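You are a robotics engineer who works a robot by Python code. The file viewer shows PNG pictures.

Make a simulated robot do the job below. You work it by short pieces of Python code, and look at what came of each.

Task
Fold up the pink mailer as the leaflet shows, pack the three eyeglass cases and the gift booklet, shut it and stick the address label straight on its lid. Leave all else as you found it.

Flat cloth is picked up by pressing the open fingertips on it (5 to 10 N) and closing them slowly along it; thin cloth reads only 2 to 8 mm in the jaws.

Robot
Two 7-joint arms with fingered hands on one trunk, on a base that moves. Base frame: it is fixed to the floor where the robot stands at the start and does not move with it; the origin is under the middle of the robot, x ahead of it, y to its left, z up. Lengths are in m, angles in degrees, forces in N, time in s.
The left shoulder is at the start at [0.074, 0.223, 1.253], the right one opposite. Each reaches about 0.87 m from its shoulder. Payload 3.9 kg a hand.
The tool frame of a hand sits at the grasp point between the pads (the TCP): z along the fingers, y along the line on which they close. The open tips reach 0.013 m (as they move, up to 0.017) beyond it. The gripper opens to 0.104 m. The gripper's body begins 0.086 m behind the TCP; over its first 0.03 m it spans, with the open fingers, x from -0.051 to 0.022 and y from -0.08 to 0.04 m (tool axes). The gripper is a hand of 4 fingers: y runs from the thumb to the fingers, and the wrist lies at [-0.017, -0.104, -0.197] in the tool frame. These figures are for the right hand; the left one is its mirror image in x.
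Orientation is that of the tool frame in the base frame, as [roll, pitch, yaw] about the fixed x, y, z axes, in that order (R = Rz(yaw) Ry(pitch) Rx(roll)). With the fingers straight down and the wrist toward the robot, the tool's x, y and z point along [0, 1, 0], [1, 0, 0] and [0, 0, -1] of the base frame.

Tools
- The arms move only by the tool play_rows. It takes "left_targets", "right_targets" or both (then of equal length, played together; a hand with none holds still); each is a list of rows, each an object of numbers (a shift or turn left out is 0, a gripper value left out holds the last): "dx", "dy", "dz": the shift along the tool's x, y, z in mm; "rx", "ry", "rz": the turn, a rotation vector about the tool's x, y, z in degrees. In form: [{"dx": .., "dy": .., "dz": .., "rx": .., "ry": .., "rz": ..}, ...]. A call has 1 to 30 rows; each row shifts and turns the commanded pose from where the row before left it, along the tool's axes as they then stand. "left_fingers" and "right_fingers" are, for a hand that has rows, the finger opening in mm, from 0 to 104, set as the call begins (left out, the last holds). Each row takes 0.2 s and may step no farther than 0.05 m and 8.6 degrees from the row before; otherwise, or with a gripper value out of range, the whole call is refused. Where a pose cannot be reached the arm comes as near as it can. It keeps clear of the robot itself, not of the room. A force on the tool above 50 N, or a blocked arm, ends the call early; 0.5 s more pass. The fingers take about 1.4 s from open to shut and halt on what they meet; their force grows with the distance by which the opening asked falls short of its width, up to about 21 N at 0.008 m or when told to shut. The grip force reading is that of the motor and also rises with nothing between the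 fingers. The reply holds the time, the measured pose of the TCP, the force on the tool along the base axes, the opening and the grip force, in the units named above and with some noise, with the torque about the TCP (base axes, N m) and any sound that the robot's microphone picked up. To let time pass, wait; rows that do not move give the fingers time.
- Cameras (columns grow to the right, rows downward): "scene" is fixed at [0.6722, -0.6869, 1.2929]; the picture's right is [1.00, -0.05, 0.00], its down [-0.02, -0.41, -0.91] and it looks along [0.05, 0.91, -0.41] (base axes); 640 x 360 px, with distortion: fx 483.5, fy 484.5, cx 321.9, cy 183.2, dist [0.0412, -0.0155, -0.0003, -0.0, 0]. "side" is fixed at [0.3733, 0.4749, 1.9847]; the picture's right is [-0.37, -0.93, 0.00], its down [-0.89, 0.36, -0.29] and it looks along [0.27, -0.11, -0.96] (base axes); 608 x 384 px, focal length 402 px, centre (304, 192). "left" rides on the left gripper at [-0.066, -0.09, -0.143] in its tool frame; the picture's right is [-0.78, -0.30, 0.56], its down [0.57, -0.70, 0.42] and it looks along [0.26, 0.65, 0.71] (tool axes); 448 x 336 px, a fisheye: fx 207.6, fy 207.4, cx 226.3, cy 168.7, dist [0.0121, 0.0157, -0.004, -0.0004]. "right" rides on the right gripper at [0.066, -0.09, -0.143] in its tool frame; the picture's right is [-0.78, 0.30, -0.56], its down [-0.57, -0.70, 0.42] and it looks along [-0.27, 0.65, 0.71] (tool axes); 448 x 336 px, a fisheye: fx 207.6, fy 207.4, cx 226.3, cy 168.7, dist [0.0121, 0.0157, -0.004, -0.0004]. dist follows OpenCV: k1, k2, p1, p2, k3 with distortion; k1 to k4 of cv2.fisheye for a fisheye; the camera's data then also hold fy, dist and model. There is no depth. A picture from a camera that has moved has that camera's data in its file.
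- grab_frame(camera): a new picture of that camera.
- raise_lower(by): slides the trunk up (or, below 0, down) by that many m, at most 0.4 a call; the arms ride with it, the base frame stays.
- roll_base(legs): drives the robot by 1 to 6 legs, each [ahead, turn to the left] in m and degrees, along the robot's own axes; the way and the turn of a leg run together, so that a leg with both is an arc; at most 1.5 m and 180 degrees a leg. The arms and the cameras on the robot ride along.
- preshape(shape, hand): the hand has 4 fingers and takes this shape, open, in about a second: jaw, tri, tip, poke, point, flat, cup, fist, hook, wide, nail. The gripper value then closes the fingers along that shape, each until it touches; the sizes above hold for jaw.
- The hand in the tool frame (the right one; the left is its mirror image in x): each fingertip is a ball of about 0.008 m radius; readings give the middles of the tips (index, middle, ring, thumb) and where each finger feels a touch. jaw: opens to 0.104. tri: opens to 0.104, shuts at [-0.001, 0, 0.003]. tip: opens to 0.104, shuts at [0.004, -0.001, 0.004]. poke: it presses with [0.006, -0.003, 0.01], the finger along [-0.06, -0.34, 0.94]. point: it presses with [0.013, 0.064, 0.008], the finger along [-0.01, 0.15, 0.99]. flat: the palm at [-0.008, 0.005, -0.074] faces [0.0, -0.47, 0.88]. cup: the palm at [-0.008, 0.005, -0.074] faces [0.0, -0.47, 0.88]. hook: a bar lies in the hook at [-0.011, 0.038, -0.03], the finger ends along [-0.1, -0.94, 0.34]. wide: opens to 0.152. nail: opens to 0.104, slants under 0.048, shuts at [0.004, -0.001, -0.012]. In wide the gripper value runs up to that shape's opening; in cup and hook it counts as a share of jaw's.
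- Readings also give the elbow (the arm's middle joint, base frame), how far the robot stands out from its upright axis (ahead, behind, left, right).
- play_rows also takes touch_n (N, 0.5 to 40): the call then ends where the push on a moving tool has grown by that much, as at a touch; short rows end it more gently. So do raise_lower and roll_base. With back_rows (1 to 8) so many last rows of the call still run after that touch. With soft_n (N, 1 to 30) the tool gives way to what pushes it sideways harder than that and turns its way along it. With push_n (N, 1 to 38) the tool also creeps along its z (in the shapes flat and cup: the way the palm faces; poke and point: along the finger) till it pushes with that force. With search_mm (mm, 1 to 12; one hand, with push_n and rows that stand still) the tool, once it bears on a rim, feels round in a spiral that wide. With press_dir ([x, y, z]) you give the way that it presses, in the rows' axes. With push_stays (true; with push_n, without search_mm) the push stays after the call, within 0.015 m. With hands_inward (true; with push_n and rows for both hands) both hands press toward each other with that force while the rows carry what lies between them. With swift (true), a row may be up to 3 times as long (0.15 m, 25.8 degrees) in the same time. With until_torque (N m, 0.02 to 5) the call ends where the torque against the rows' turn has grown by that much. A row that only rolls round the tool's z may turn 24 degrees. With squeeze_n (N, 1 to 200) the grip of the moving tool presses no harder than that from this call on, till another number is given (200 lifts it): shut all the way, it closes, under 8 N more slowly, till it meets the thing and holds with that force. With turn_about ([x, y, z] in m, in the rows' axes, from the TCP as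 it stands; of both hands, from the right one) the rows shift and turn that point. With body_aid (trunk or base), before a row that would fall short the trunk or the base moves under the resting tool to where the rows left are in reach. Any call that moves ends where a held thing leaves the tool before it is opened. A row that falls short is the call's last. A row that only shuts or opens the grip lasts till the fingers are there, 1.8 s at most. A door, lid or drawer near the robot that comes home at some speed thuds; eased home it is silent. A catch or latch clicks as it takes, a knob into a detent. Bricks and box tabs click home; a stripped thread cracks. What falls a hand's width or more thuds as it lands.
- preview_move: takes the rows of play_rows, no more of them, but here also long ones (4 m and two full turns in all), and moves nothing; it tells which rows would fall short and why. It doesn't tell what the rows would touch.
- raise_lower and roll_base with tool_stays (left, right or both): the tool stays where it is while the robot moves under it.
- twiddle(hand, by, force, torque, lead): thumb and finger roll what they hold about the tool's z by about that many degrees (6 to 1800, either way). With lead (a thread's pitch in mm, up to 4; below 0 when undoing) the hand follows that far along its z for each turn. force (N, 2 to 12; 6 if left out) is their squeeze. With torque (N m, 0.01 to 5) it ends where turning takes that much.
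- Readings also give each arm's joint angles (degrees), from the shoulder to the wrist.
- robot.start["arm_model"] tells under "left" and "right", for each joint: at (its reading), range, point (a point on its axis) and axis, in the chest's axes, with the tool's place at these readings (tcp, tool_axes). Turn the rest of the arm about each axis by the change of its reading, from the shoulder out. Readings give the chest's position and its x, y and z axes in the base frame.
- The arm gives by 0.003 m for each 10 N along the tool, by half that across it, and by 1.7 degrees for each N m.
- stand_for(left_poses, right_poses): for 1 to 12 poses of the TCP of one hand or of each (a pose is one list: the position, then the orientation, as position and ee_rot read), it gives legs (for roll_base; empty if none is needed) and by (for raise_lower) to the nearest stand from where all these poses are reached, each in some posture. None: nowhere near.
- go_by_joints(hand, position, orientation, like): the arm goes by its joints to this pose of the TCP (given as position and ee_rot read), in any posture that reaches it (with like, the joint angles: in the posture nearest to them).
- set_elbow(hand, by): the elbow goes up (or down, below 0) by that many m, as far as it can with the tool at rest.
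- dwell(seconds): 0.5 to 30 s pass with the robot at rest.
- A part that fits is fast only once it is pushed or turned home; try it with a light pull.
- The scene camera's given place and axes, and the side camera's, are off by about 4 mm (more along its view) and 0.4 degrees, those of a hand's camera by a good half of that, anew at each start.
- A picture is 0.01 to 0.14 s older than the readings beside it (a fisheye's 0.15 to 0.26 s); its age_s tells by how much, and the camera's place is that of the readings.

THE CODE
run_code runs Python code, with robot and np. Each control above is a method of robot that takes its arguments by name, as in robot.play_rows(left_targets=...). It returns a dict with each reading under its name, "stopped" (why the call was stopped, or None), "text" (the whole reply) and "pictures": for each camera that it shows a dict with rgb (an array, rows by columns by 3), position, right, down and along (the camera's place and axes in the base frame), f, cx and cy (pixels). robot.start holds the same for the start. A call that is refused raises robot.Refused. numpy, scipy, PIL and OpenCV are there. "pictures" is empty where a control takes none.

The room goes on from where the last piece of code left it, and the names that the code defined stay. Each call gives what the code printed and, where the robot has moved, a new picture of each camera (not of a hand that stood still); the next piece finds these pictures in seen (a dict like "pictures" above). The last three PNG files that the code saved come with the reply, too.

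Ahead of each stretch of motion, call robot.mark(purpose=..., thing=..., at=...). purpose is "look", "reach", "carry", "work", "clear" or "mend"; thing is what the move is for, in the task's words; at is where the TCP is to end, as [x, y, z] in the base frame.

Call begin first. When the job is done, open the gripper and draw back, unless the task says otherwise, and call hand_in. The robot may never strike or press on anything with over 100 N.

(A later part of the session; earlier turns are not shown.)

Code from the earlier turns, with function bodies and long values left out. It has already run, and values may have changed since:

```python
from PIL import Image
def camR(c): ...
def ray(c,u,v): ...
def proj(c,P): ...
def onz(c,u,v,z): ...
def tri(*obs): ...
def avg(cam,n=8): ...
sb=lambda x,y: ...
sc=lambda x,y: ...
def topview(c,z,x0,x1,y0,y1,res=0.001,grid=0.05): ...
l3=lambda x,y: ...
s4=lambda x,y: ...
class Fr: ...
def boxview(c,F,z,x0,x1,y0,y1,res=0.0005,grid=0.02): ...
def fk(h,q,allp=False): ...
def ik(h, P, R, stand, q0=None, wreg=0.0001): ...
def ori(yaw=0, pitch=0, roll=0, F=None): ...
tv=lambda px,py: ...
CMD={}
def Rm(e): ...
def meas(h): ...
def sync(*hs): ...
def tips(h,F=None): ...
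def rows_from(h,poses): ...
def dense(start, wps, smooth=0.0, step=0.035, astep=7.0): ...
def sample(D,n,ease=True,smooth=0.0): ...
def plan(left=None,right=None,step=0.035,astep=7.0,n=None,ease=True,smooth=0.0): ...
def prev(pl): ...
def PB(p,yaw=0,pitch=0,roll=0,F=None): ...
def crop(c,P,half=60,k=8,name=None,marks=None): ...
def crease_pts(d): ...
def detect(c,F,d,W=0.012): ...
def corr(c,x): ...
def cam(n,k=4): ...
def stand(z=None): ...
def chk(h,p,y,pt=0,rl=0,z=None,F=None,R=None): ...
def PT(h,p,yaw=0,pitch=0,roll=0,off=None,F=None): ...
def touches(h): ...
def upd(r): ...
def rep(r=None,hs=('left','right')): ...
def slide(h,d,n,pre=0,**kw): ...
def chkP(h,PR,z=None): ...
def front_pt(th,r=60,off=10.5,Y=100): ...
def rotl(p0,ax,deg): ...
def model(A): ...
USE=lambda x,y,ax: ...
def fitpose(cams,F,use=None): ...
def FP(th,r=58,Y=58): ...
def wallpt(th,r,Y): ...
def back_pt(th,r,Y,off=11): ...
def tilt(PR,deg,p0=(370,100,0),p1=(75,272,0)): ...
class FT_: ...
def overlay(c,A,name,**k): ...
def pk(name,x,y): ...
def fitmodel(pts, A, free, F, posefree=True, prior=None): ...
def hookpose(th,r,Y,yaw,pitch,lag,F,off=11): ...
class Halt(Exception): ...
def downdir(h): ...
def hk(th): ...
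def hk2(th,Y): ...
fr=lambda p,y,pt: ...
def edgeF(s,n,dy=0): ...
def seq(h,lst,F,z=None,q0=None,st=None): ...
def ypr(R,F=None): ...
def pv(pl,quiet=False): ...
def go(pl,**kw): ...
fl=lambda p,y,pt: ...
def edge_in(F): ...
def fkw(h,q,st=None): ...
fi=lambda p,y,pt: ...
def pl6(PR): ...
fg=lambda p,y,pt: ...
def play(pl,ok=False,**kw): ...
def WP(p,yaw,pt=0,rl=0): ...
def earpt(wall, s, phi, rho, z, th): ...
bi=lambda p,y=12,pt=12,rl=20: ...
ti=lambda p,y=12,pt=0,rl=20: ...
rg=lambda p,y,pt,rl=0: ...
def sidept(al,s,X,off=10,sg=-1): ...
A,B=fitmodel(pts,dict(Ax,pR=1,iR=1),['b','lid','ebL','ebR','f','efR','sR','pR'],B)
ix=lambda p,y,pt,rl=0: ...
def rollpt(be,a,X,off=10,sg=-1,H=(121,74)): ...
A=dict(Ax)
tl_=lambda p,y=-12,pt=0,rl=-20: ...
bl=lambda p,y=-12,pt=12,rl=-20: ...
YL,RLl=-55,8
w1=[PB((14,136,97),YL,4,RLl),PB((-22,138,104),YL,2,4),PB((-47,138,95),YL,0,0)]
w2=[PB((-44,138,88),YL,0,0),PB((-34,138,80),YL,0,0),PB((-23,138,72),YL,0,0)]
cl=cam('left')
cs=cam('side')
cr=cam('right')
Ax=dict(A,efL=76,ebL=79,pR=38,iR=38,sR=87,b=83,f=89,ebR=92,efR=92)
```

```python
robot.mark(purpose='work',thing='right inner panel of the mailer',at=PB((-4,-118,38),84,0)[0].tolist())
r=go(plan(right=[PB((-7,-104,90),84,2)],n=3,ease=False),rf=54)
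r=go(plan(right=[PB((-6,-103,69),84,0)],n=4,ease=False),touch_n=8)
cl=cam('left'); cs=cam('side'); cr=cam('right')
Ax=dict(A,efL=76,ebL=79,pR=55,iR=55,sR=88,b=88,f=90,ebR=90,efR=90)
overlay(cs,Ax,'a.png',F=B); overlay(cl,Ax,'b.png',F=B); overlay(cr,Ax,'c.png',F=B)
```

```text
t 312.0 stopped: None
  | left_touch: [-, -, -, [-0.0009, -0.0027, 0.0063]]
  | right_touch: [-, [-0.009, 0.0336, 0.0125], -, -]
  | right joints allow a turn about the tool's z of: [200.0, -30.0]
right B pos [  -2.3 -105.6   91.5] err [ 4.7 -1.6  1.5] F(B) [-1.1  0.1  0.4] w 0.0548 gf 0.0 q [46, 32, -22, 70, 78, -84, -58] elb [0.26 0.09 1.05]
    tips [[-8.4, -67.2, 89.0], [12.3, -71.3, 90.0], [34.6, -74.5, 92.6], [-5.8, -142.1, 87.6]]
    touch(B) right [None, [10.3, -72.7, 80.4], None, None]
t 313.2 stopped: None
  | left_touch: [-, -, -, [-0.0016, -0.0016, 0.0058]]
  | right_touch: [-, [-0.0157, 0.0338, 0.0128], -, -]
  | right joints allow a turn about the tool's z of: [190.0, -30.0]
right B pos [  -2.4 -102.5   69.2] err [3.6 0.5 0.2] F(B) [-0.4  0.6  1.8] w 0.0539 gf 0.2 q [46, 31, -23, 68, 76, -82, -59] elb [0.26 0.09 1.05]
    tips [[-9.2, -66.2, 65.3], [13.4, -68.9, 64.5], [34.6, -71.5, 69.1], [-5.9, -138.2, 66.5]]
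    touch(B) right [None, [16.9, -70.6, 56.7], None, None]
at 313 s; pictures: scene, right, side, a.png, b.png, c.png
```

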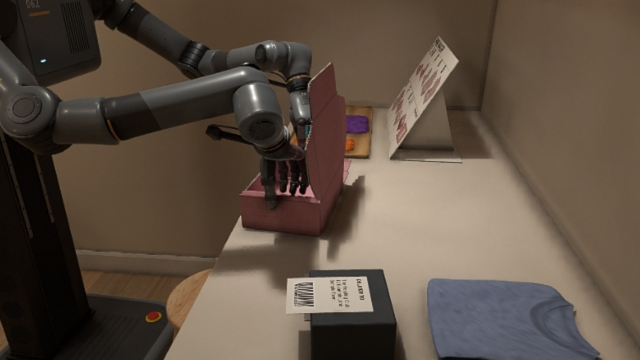

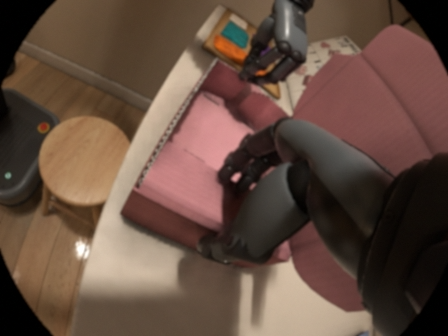

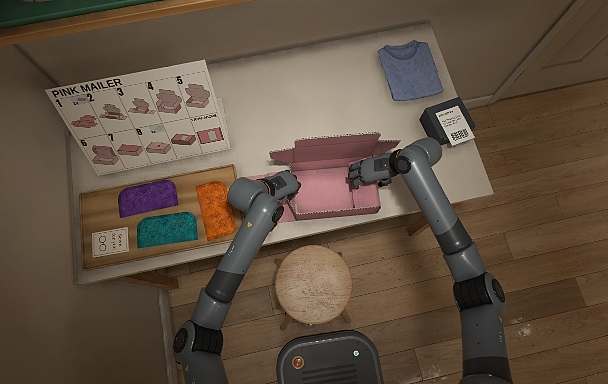

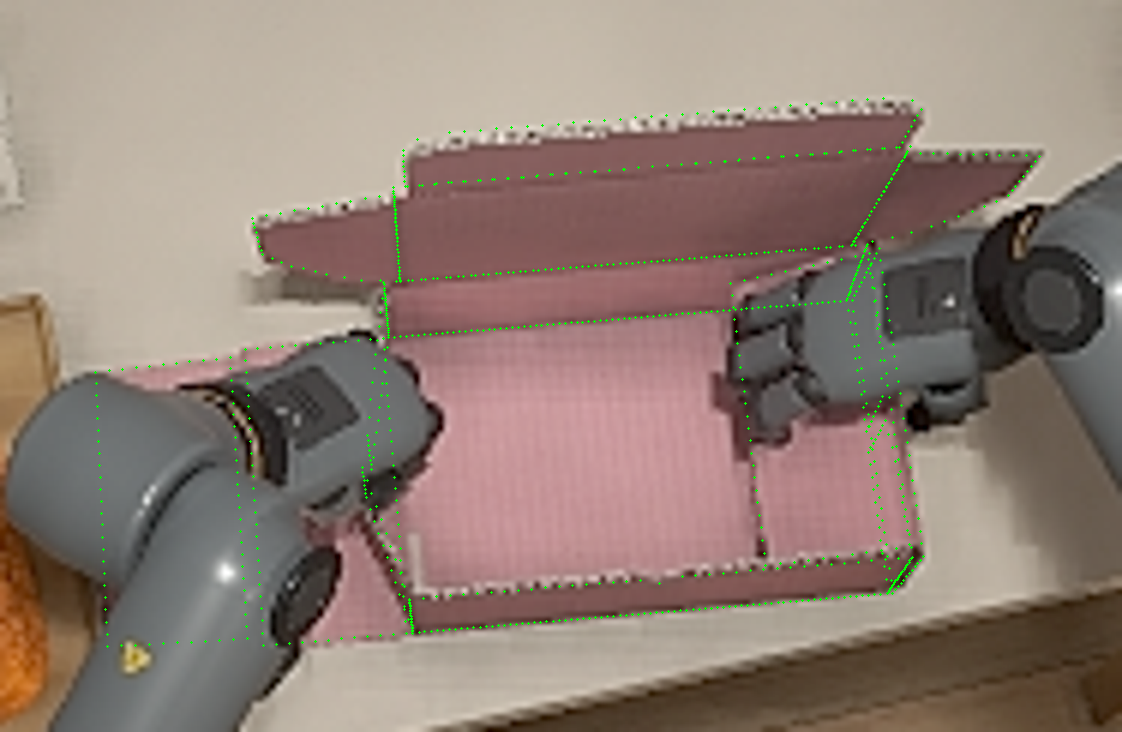

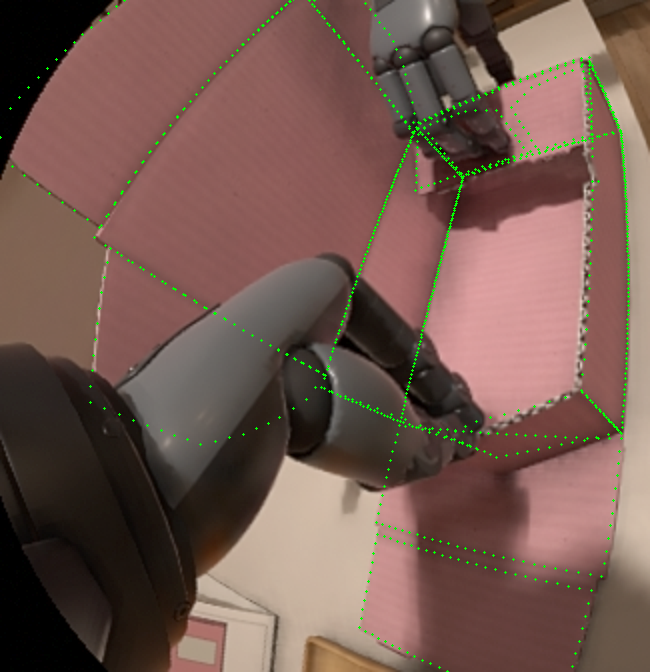

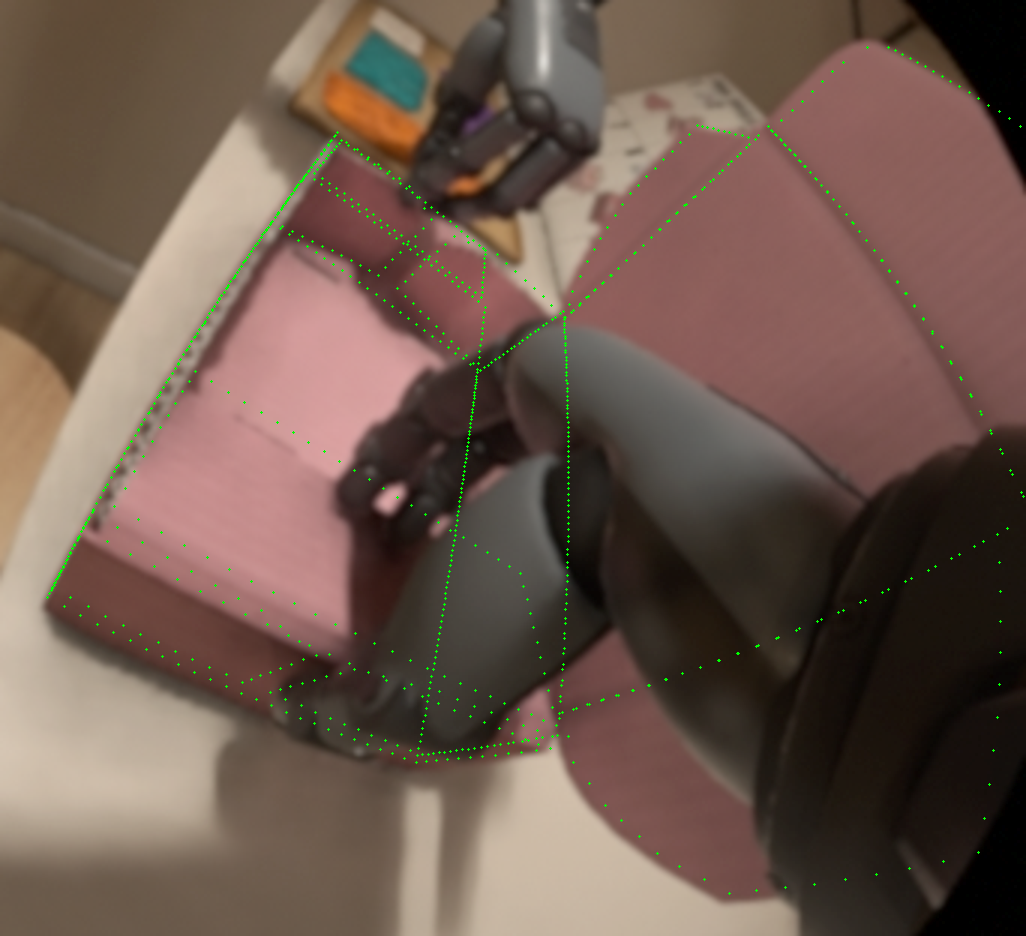

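```python
r=go(plan(right=[PB((-6,-104,58),84,0),PB((-6,-108,46),84,0)],n=3,ease=False),rf=38)
r=go(plan(right=[PB((-6,-114,37),85,0),PB((-6,-119,34),86,0)],n=2,ease=False),rf=0,hold=5); print(r['text'][-400:])
cl=cam('left'); cs=cam('side'); cr=cam('right')
Ax=dict(A,efL=76,ebL=79,pR=90,iR=90,sR=90,b=88,f=90,ebR=90,efR=90)
overlay(cs,Ax,'a.png',F=B); crop(cl,B.w(np.array([0,-.115,.03])),half=70,k=7,name='b.png'); overlay(cr,Ax,'c.png',F=B)
```

```text
t 314.3 stopped: None
  | left_touch: [-, -, -, [-0.0007, -0.0026, 0.0062]]
  | right_touch: [[0.0082, 0.0208, 0.0077], [-0.0142, 0.0263, 0.011], [-0.0322, 0.0226, 0.0045], [0.0009, -0.02, 0.0023]]
  | right joints allow a turn about the tool's z of: [190.0, -30.0]
right B pos [  -4.  -107.3   45. ] err [ 2.   0.7 -1. ] F(B) [ 0.3 -0.1  2.3] w 0.0397 gf 6.2 q [45, 30, -24, 65, 76, -80, -62] elb [0.26 0.1  1.04]
    tips [[-9.8, -79.4, 41.5], [10.4, -79.7, 41.0], [30.3, -83.3, 43.8], [-7.1, -134.1, 41.8]]
    touch(B) right [[-9.9, -85.7, 37.4], [13.0, -82.6, 34.2], [30.5, -88.3, 40.8], [-7.1, -127.1, 42.6]]
t 316.4 stopped: None
  | left_mean force: [0.57, 0.19, 3.86]
  | right_mean force: [-1.35, -3.77, 1.92]
  | right_touch: [[0.0068, 0.0061, 0.0034], [-0.012, 0.008, 0.0025], -, [-0.0002, -0.0053, 0.0009]]
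  | right joints allow a turn about the tool's z of: [190.0, -20.0]
right B pos [  -4.5 -121.5   33.2] err [ 1.5 -2.5 -0.8] F(B) [ 0.2 -4.   3. ] w 0.016 gf 20.9 q [46, 30, -24, 62, 77, -81, -66] elb [0.26 0.1  1.05]
    tips [[-11.9, -109.4, 30.5], [7.3, -108.0, 30.5], [27.1, -106.1, 33.0], [-5.6, -132.3, 32.3]]
    touch(B) right [[-10.8, -114.9, 29.8], [8.1, -114.5, 30.8], None, [-4.7, -126.8, 32.3]]
, -23.8, 61.7, 76.7, -80.9, -66.4]
right_elbow: [0.2645, 0.0999, 1.0451]
right joints allow a turn about the tool's z of: [190.0, -20.0]
trunk travel left (down, up): [-0.647, 0.293]
robot x, y, heading: [0.0435, 0.4916, -13.6]
stands out: [0.711, 0.235, 0.391, 0.403]
chest position: [0.0422, 0.4893, 1.1946]
chest axes: [[0.9721, -0.2348, 0.0005], [0.2348, 0.9721, 0.0006], [-0.0006, -0.0005, 1.0]]
at 316 s; pictures: scene, right, side, a.png, b.png, c.png
```

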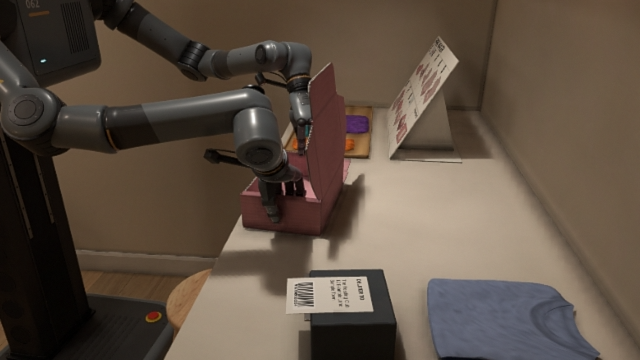

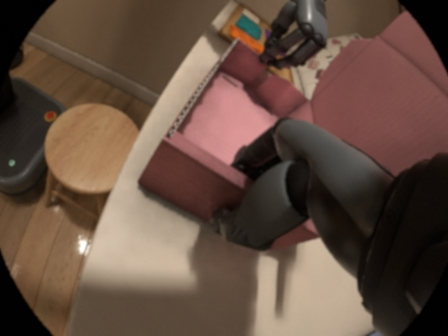

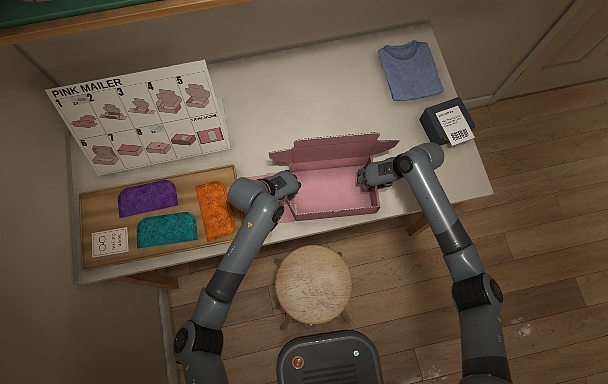

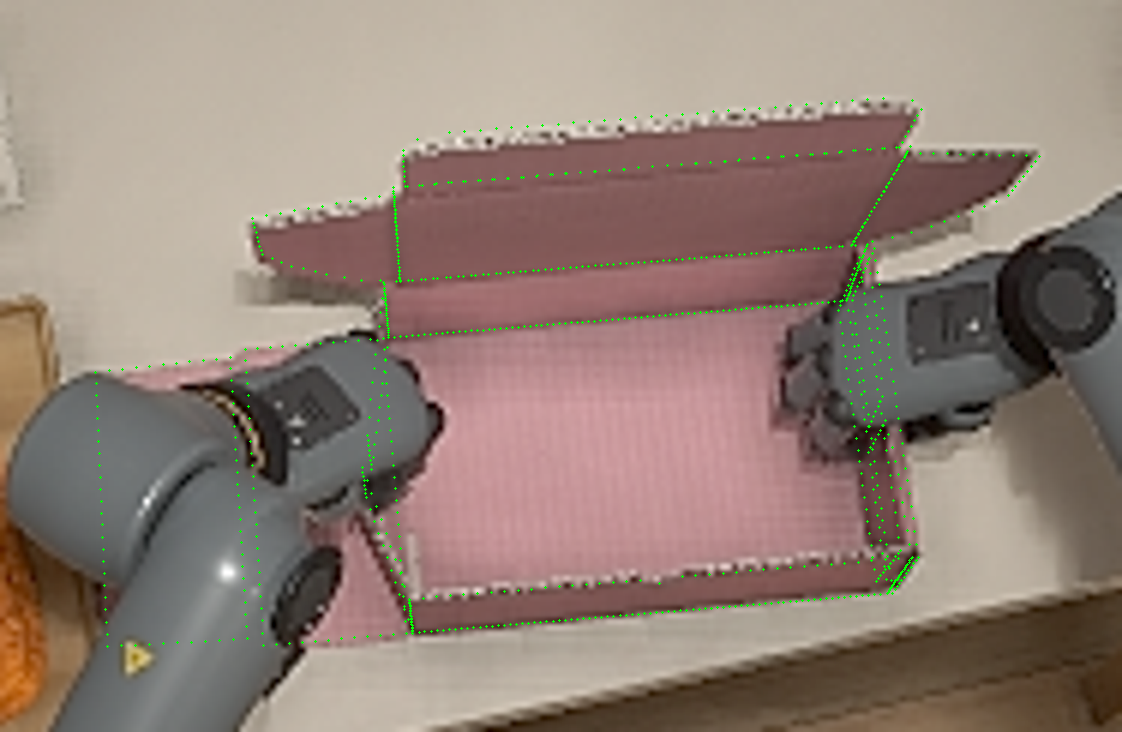

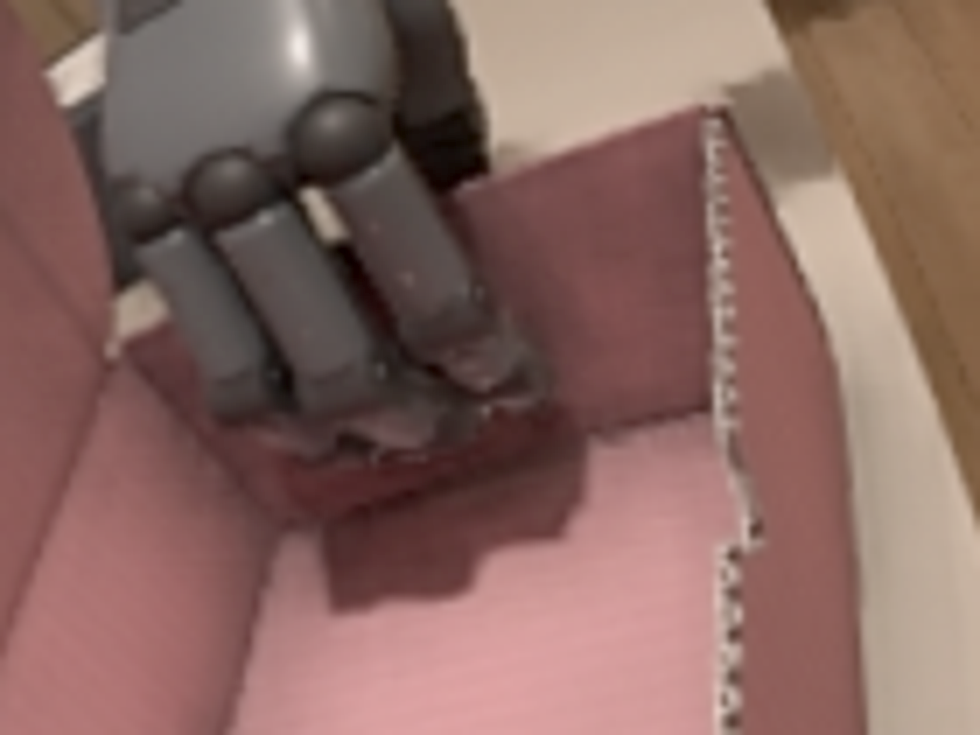

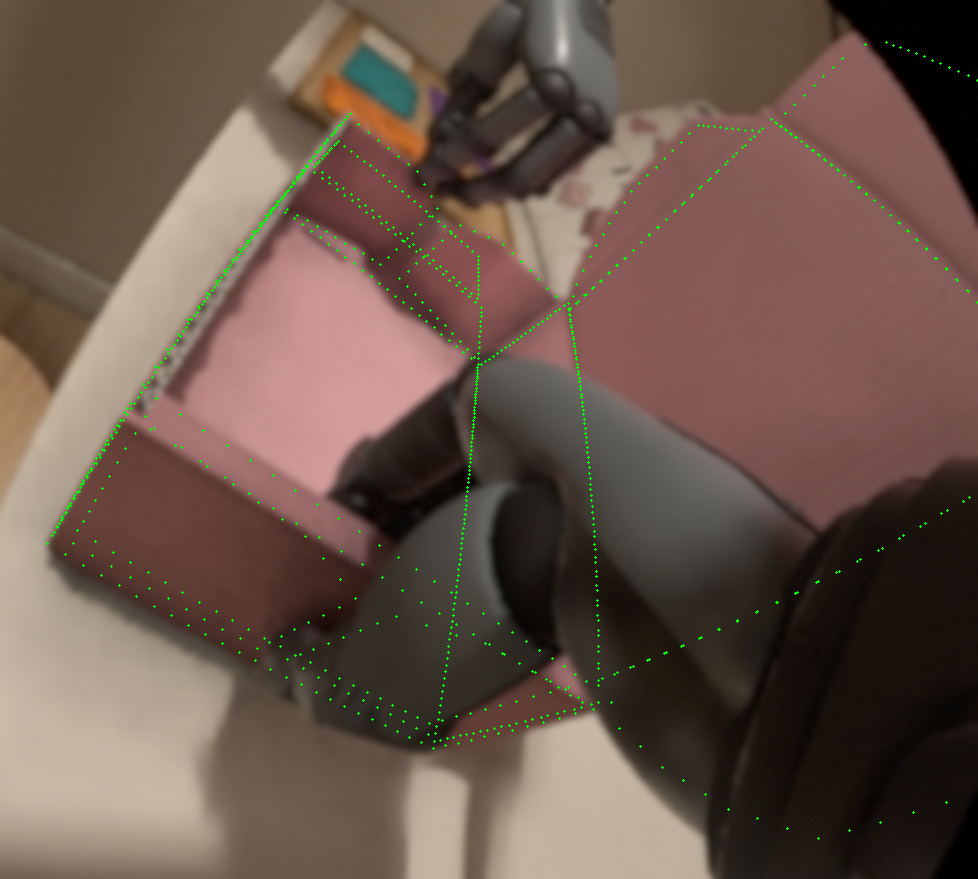

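```python
print(r['text'][:900]); print([k for k in r.keys()])
overlay(cl,Ax,'a.png',F=B,only=['iR','sR']); overlay(cs,Ax,'b.png',F=B,only=['iR','sR'])
```

```text
t: 316.4
left_position: [0.6908, 0.4002, 0.875]
left_ee_rot: [180.0, -0.1, 18.0]
left_force: [1.2, 0.9, 3.7]
left_mean force: [0.57, 0.19, 3.86]
left_moment: [-0.01, -0.02, -0.01]
left_grip_width: 0.0
left_gripper_force: 8.3
left_shape: wide
left_fingertips: [[-0.0081, 0.0025, 0.004], [0.011, 0.0049, 0.0044], [0.0287, 0.0009, -0.0004], [0.0011, -0.0033, 0.0018]]
left_joint angles: [42.3, 27.0, -32.7, 83.1, 58.1, -68.9, -20.8]
left_elbow: [0.4019, 0.7246, 1.0233]
right_position: [0.634, 0.1493, 0.8337]
right_ee_rot: [179.9, 0.4, 158.6]
right_force: [-1.0, -3.9, 3.0]
right_mean force: [-1.35, -3.77, 1.92]
right_moment: [-0.01, -0.02, -0.04]
right_grip_width: 0.016
right_gripper_force: 20.9
right_shape: wide
right_fingertips: [[0.0083, 0.0115, 0.0027], [-0.0107, 0.0144, 0.0028], [-0.0303, 0.0179, 0.0004], [0.0002, -0.0108, 0.0009]]
right_touch: [[0.0068, 0.0061, 0.0034], [-0.012, 0.008, 0.0
['stopped', 'text', 't', 'left_position', 'left_ee_rot', 'left_force', 'left_mean force', 'left_moment', 'left_grip_width', 'left_gripper_force', 'left_shape', 'left_fingertips', 'left_joint angles', 'left_elbow', 'right_position', 'right_ee_rot', 'right_force', 'right_mean force', 'right_moment', 'right_grip_width', 'right_gripper_force', 'right_shape', 'right_fingertips', 'right_touch', 'right_joint angles', 'right_elbow', "right joints allow a turn about the tool's z of", 'trunk travel left (down, up)', 'robot x, y, heading', 'stands out', 'chest position', 'chest axes', 'pictures']
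at 316 s; pictures: a.png, b.png
```

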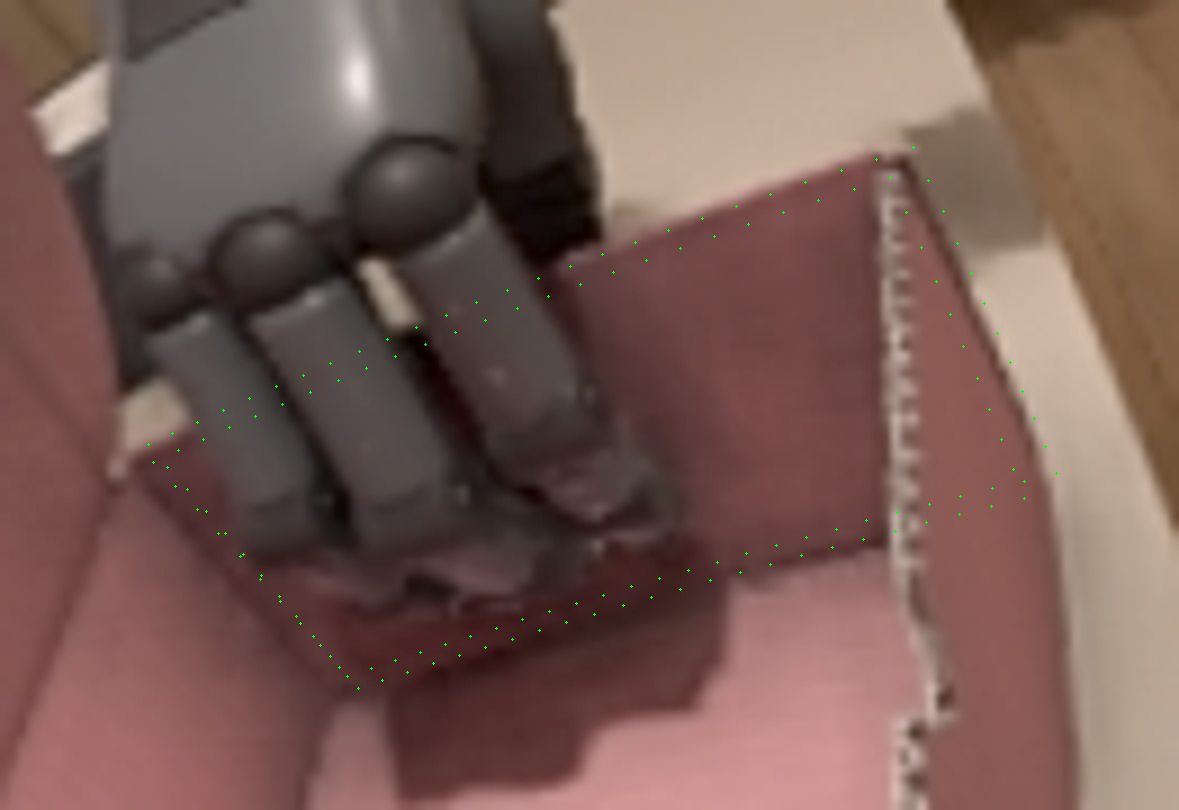

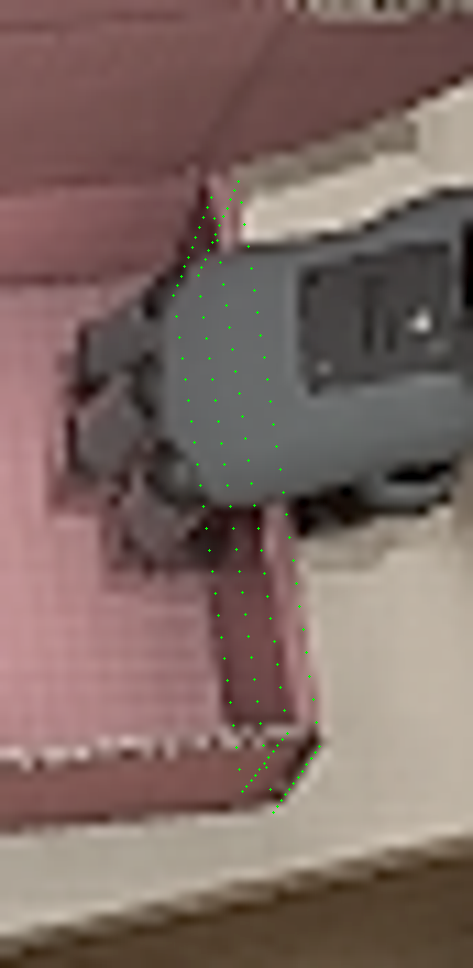

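```python
robot.mark(purpose='work',thing='right inner panel of the mailer (tabs)',at=PB((-8,-117,18),87,0)[0].tolist())
r=go(plan(right=[PB((-7,-115,33),86,0),PB((-8,-115,18),87,0)],n=4,ease=False),rf=24)
r=go(plan(right=[PB((-8,-118,18),87,0)],n=1),rf=0,hold=5); print(r['text'][:100]); print([k for k in r.keys() if 'left' not in k and 'right' not in k])
cl=cam('left'); cs=cam('side')
overlay(cl,Ax,'a.png',F=B,only=['iR','sR']); overlay(cs,Ax,'b.png',F=B,only=['iR','sR'])
```

```text
t 317.8 stopped: None
  | right_touch: [[0.008, 0.0105, 0.0054], -, -, [0.0008, -0.0097, 0.0012]]
  | right joints allow a turn about the tool's z of: [190.0, -20.0]
right B pos [  -6.1 -115.7   18. ] err [ 1.9 -0.7 -0. ] F(B) [ 1.  -1.7  2.5] w 0.0251 gf 0.0 q [46, 29, -25, 58, 77, -80, -69] elb [0.27 0.11 1.04]
    tips [[-12.2, -99.4, 14.8], [6.4, -97.5, 14.1], [25.6, -98.9, 18.5], [-5.5, -132.8, 17.6]]
    touch(B) right [[-13.5, -104.8, 12.6], None, None, [-7.4, -125.4, 16.8]]
t 319.5 stopped: None
  | left_mean force: [0.62, -0.02, 3.34]
  | left_touch: [-, -, -, [0.0004, -0.0016, 0.0065]]
  | right_mean force: [-0.61, -2.33, 0.05]
  | right_touch: [[0.0073, 0.0058, 0.0028], [-0.0125, 0.0067, 0.0033], [-0.0303, 0.0081, -0.0001], [0.0014, -0.004, 0.0001]]
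  | right joints allow a turn about the tool's z of: [190.0, -20.0]
right B pos [  -6.4 -120.8   15.9] err [ 1.6 -2.8 -2.1] F(B) [ 0.2 -3.4 -0.2] w 0.0135 gf 21.0 q [46, 29, -24, 58, 77, -81, -69] elb [0.27 0.1  1.05]
    tips [[-13.8, -109.6, 14.0], [5.8, -108.1, 12.5], [25.5, -108.2, 16.2], [-7.0, -131.0, 14.7]]
    touch(B) right [[-13.4, -114.6, 13.1], [6.4, -114.8, 12.5], [24.3, -114.4, 15.9], [-8.0, -124.7, 15.8]]
t: 319.5
left_position: [0.6902, 0.4004, 0.8739]
left_ee_rot: [180.0, -0.1, 18.0]
left_force: [1.7, 
['stopped', 'text', 't', 'robot x, y, heading', 'stands out', 'chest position', 'chest axes', 'pictures']
at 320 s; pictures: scene, right, side, a.png, b.png
```

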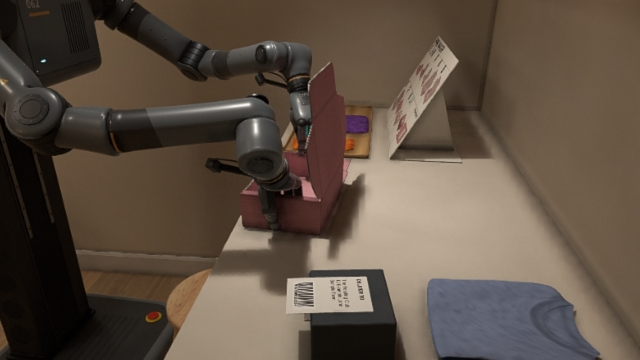

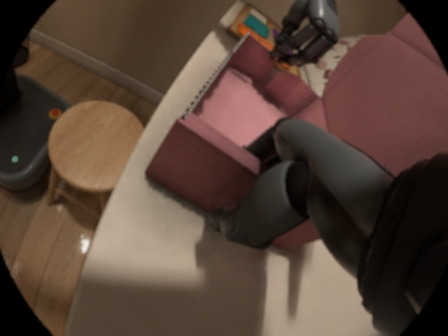

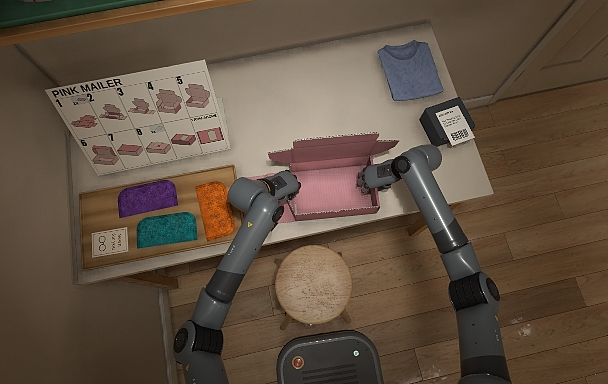

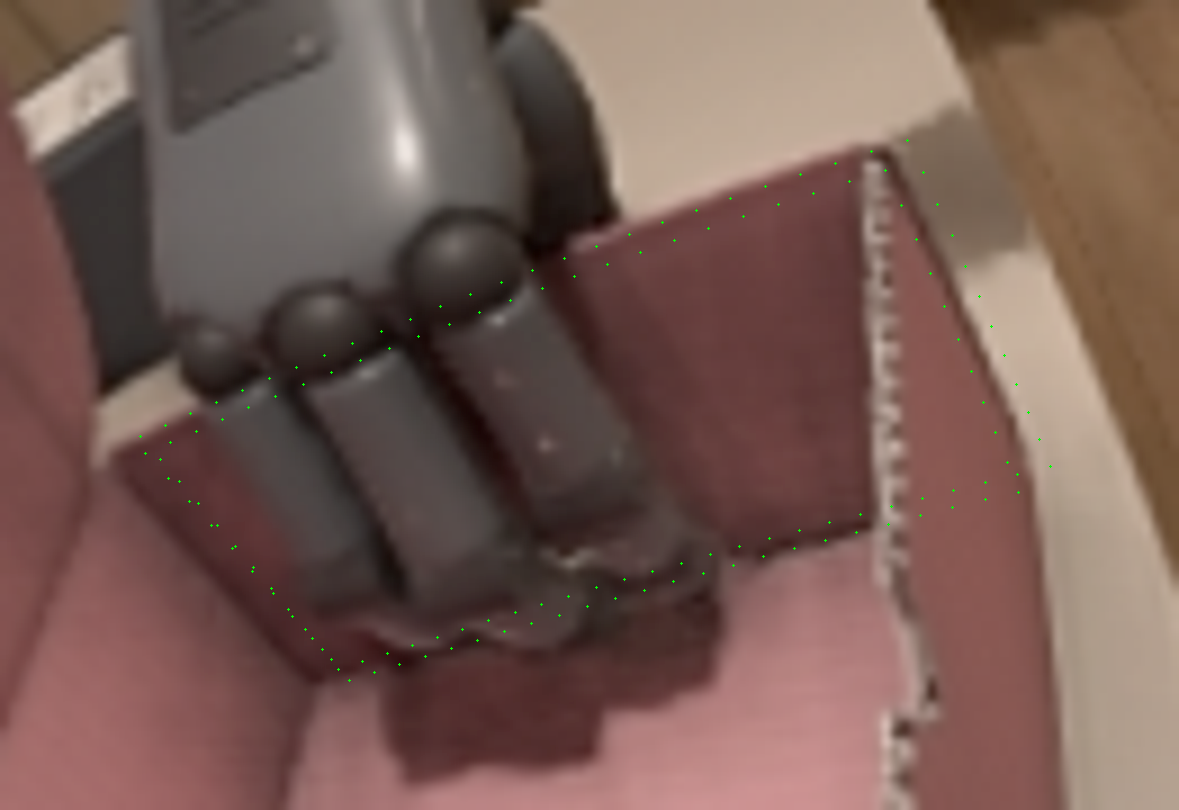

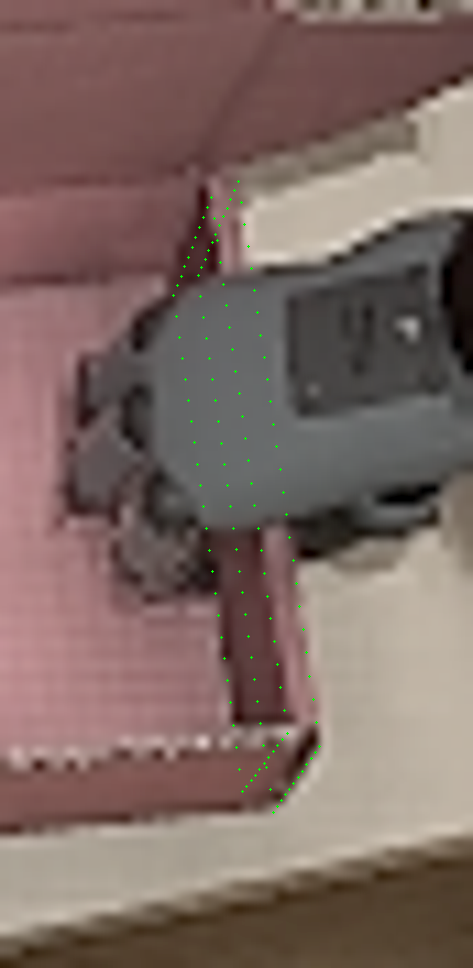

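```python
cr=cam('right',8); cc_=cam('scene',8)
a,_=crop(cr,B.w(np.array([-.06,-.12,.055])),half=50,k=10); b,_=crop(cc_,B.w(np.array([0,-.12,.05])),half=50,k=10)
Image.fromarray(a).save('a.png'); Image.fromarray(b).save('b.png')
overlay(cr,Ax,'c.png',F=B,only=['iR','sR'])
```

```text
at 320 s; pictures: a.png, b.png, c.png
```

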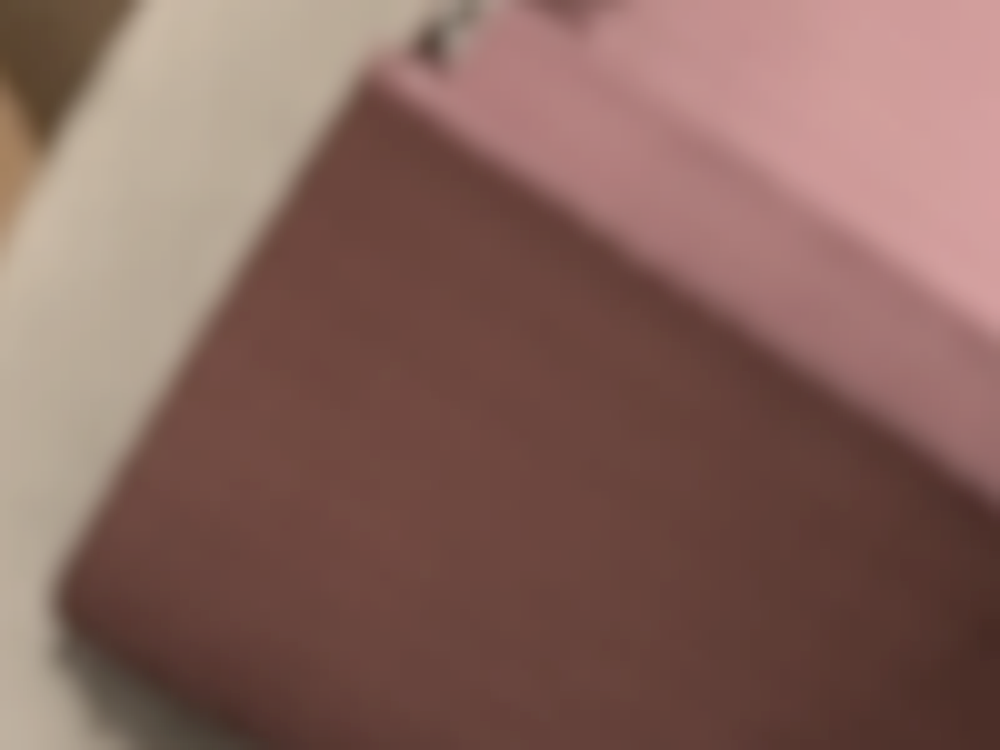

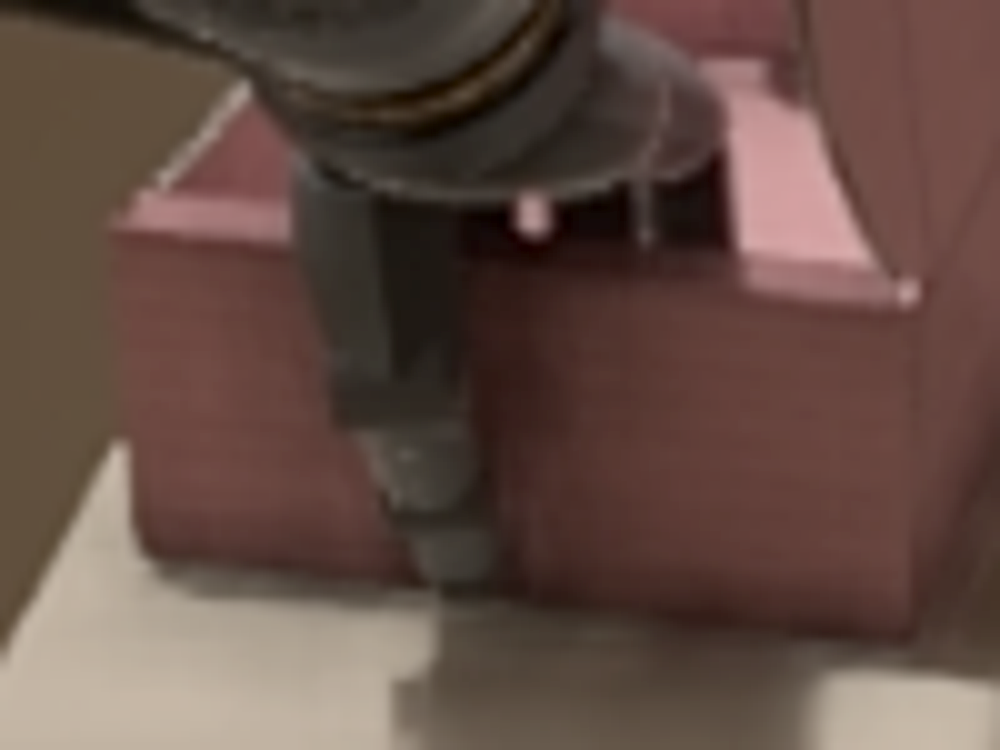

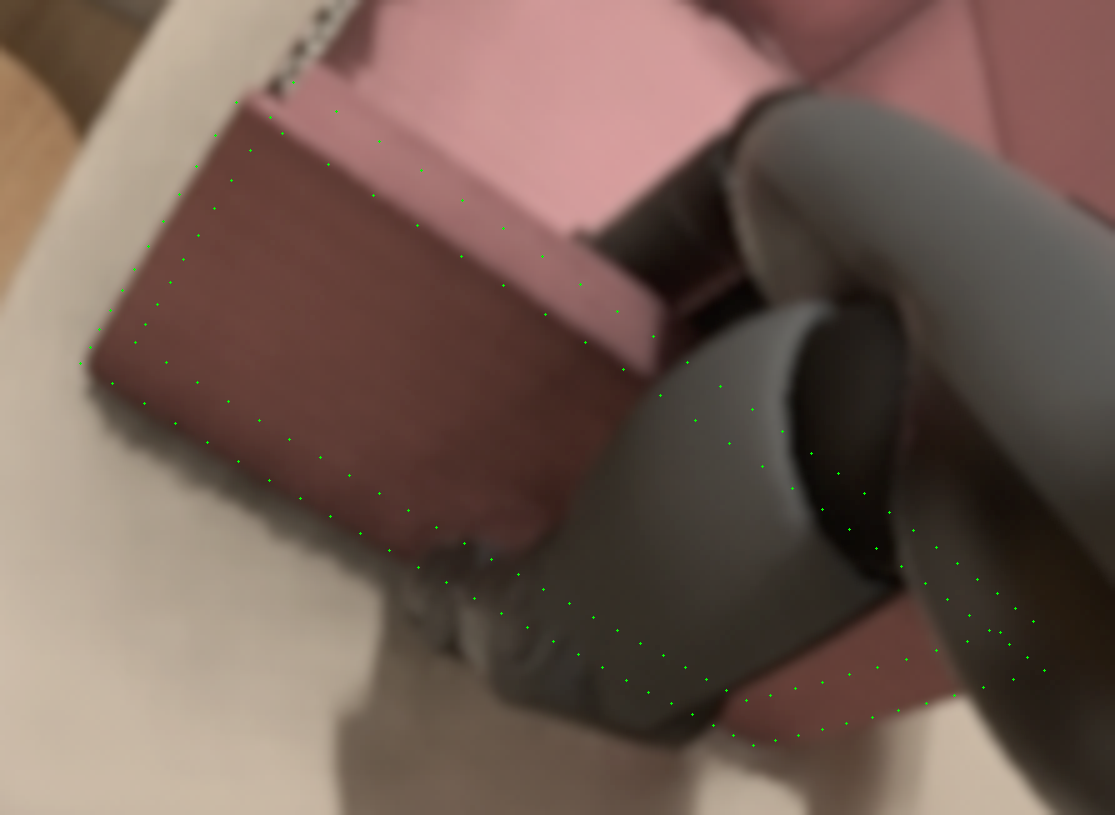

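```python
robot.mark(purpose='work',thing='right inner panel of the mailer (check that it holds)',at=PB((-8,-115,19),87,0)[0].tolist())
r=go(plan(right=[PB((-8,-115,19),87,0)],n=1),rf=28,hold=3); print([k for k in r.keys() if 'left' not in k and 'right' not in k])
cl=cam('left'); cs=cam('side')
overlay(cl,Ax,'a.png',F=B,only=['iR','sR']); overlay(cs,Ax,'b.png',F=B,only=['iR','sR'])
```

```text
t 322.0 stopped: None
  | left_mean force: [0.61, 0.07, 3.23]
  | right_mean force: [-0.21, 0.42, 0.31]
  | right_touch: [-, [-0.0119, 0.0157, 0.0058], [-0.0323, 0.0158, 0.0024], -]
  | right joints allow a turn about the tool's z of: [190.0, -20.0]
right B pos [  -6.2 -117.1   18.6] err [ 1.8 -2.1 -0.4] F(B) [ 0.1  1.7 -0.2] w 0.0294 gf 0.1 q [46, 29, -25, 59, 77, -81, -69] elb [0.27 0.11 1.04]
    tips [[-14.0, -94.4, 14.6], [6.2, -96.2, 14.2], [26.4, -96.7, 18.3], [-7.9, -140.6, 15.6]]
    touch(B) right [None, [6.6, -102.1, 12.8], [26.9, -103.1, 16.2], None]
['stopped', 'text', 't', 'robot x, y, heading', 'stands out', 'chest position', 'chest axes', 'pictures']
at 322 s; pictures: scene, right, side, a.png, b.png
```

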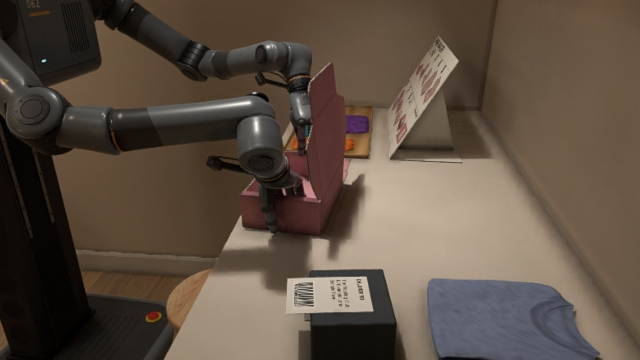

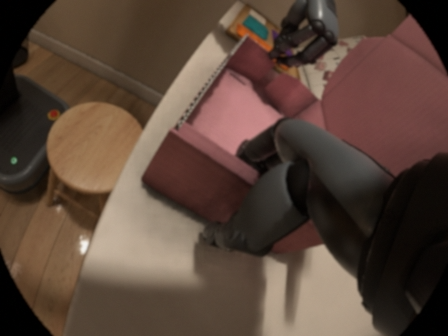

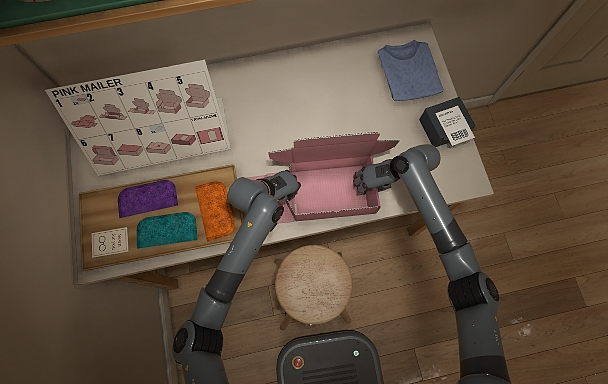

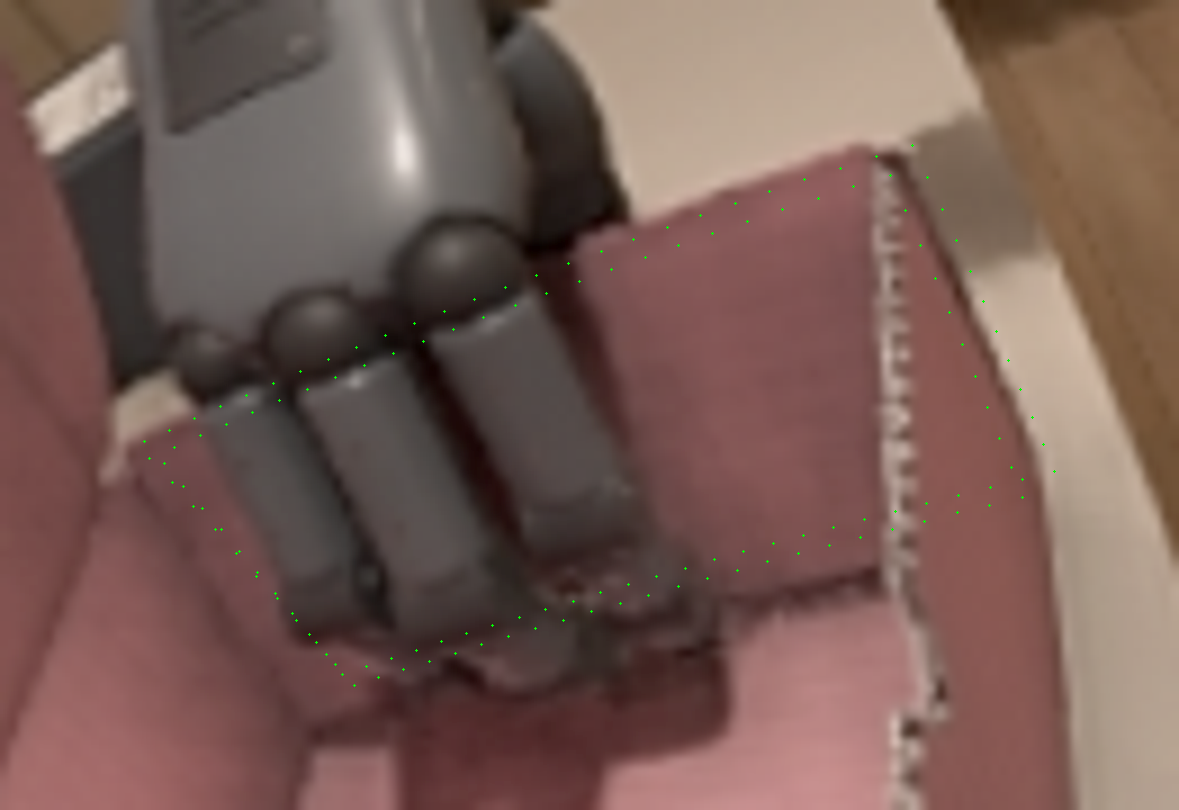

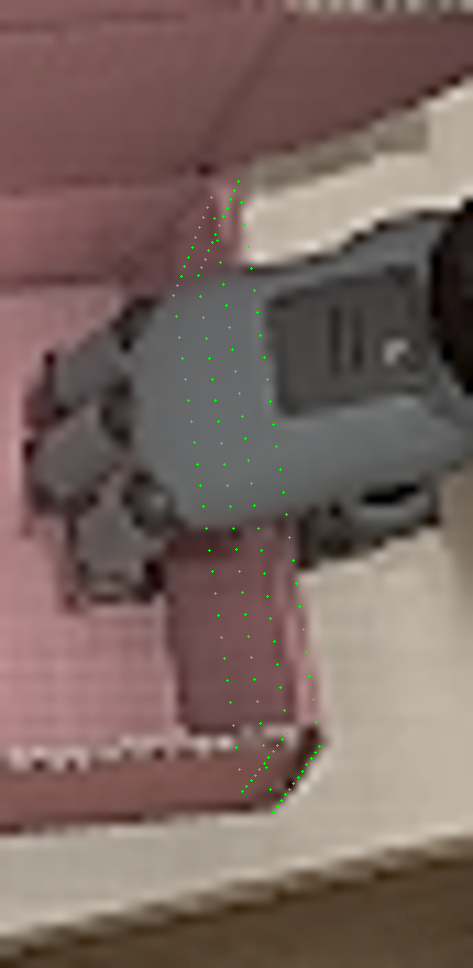

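```python
robot.mark(purpose='work',thing='right inner panel of the mailer (tabs)',at=PB((-8,-119,18),87,0)[0].tolist())
r=go(plan(right=[PB((-8,-117,24),87,0)],n=2,ease=False),show=False)
r=go(plan(right=[PB((-8,-119,24),87,0)],n=1),rf=0,hold=3); print([k for k in r.keys() if 'left' not in k and 'right' not in k])
r=play({'right':[CMD['right']]*8},push_n=20); print([k for k in r.keys() if 'left' not in k and 'right' not in k])
cl=cam('left'); cs=cam('side')
overlay(cl,Ax,'a.png',F=B,only=['iR','sR']); overlay(cs,Ax,'b.png',F=B,only=['iR','sR'])
```

```text
t 325.1 stopped: None
  | left_mean force: [0.55, -0.1, 2.97]
  | right_mean force: [-0.03, -1.14, 0.36]
  | right_touch: [[0.0082, 0.0094, 0.0031], [-0.0119, 0.0114, 0.0039], -, [0.0009, 0.0, 0.0002]]
  | right joints allow a turn about the tool's z of: [190.0, -20.0]
right B pos [  -4.  -122.2   22.5] err [ 4.  -3.2 -1.5] F(B) [ 0.2 -4.1  0.1] w 0.0195 gf 21.4 q [46, 30, -24, 59, 77, -81, -69] elb [0.27 0.11 1.04]
    tips [[-10.7, -106.8, 19.4], [8.3, -104.2, 18.7], [28.7, -103.6, 23.6], [-4.5, -129.2, 23.0]]
    touch(B) right [[-11.7, -112.4, 19.4], [8.5, -111.5, 18.6], None, [-4.9, -122.2, 22.3]]
['stopped', 'text', 't', 'robot x, y, heading', 'stands out', 'chest position', 'chest axes', 'pictures']
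t 327.1 stopped: None
  | left_mean force: [2.37, 0.22, 2.26]
  | left_touch: [-, -, -, [-0.0004, -0.0029, 0.0061]]
  | right_mean force: [-3.16, -4.72, 14.48]
  | right_touch: [[0.0087, 0.0083, 0.0022], [-0.0115, 0.0095, 0.0021], [-0.0328, 0.0113, -0.001], [0.0012, -0.0007, -0.0002]]
  | right joints allow a turn about the tool's z of: [190.0, -10.0]
right B pos [  -4.7 -122.    16.7] err [0. 0. 0.] F(B) [-2.8 -6.7 19.6] w 0.0169 gf 20.5 q [47, 29, -24, 57, 77, -80, -70] elb [0.27 0.11 1.05]
    tips [[-11.4, -108.0, 15.0], [6.5, -107.7, 15.0], [27.7, -105.5, 18.4], [-5.2, -128.5, 16.3]]
    touch(B) right [[-12.9, -113.2, 14.5], [7.4, -113.2, 14.8], [28.7, -112.6, 18.0], [-5.9, -122.6, 16.9]]
['stopped', 'text', 't', 'robot x, y, heading', 'stands out', 'chest position', 'chest axes', 'pictures']
at 329 s; pictures: scene, right, side, a.png, b.png
```

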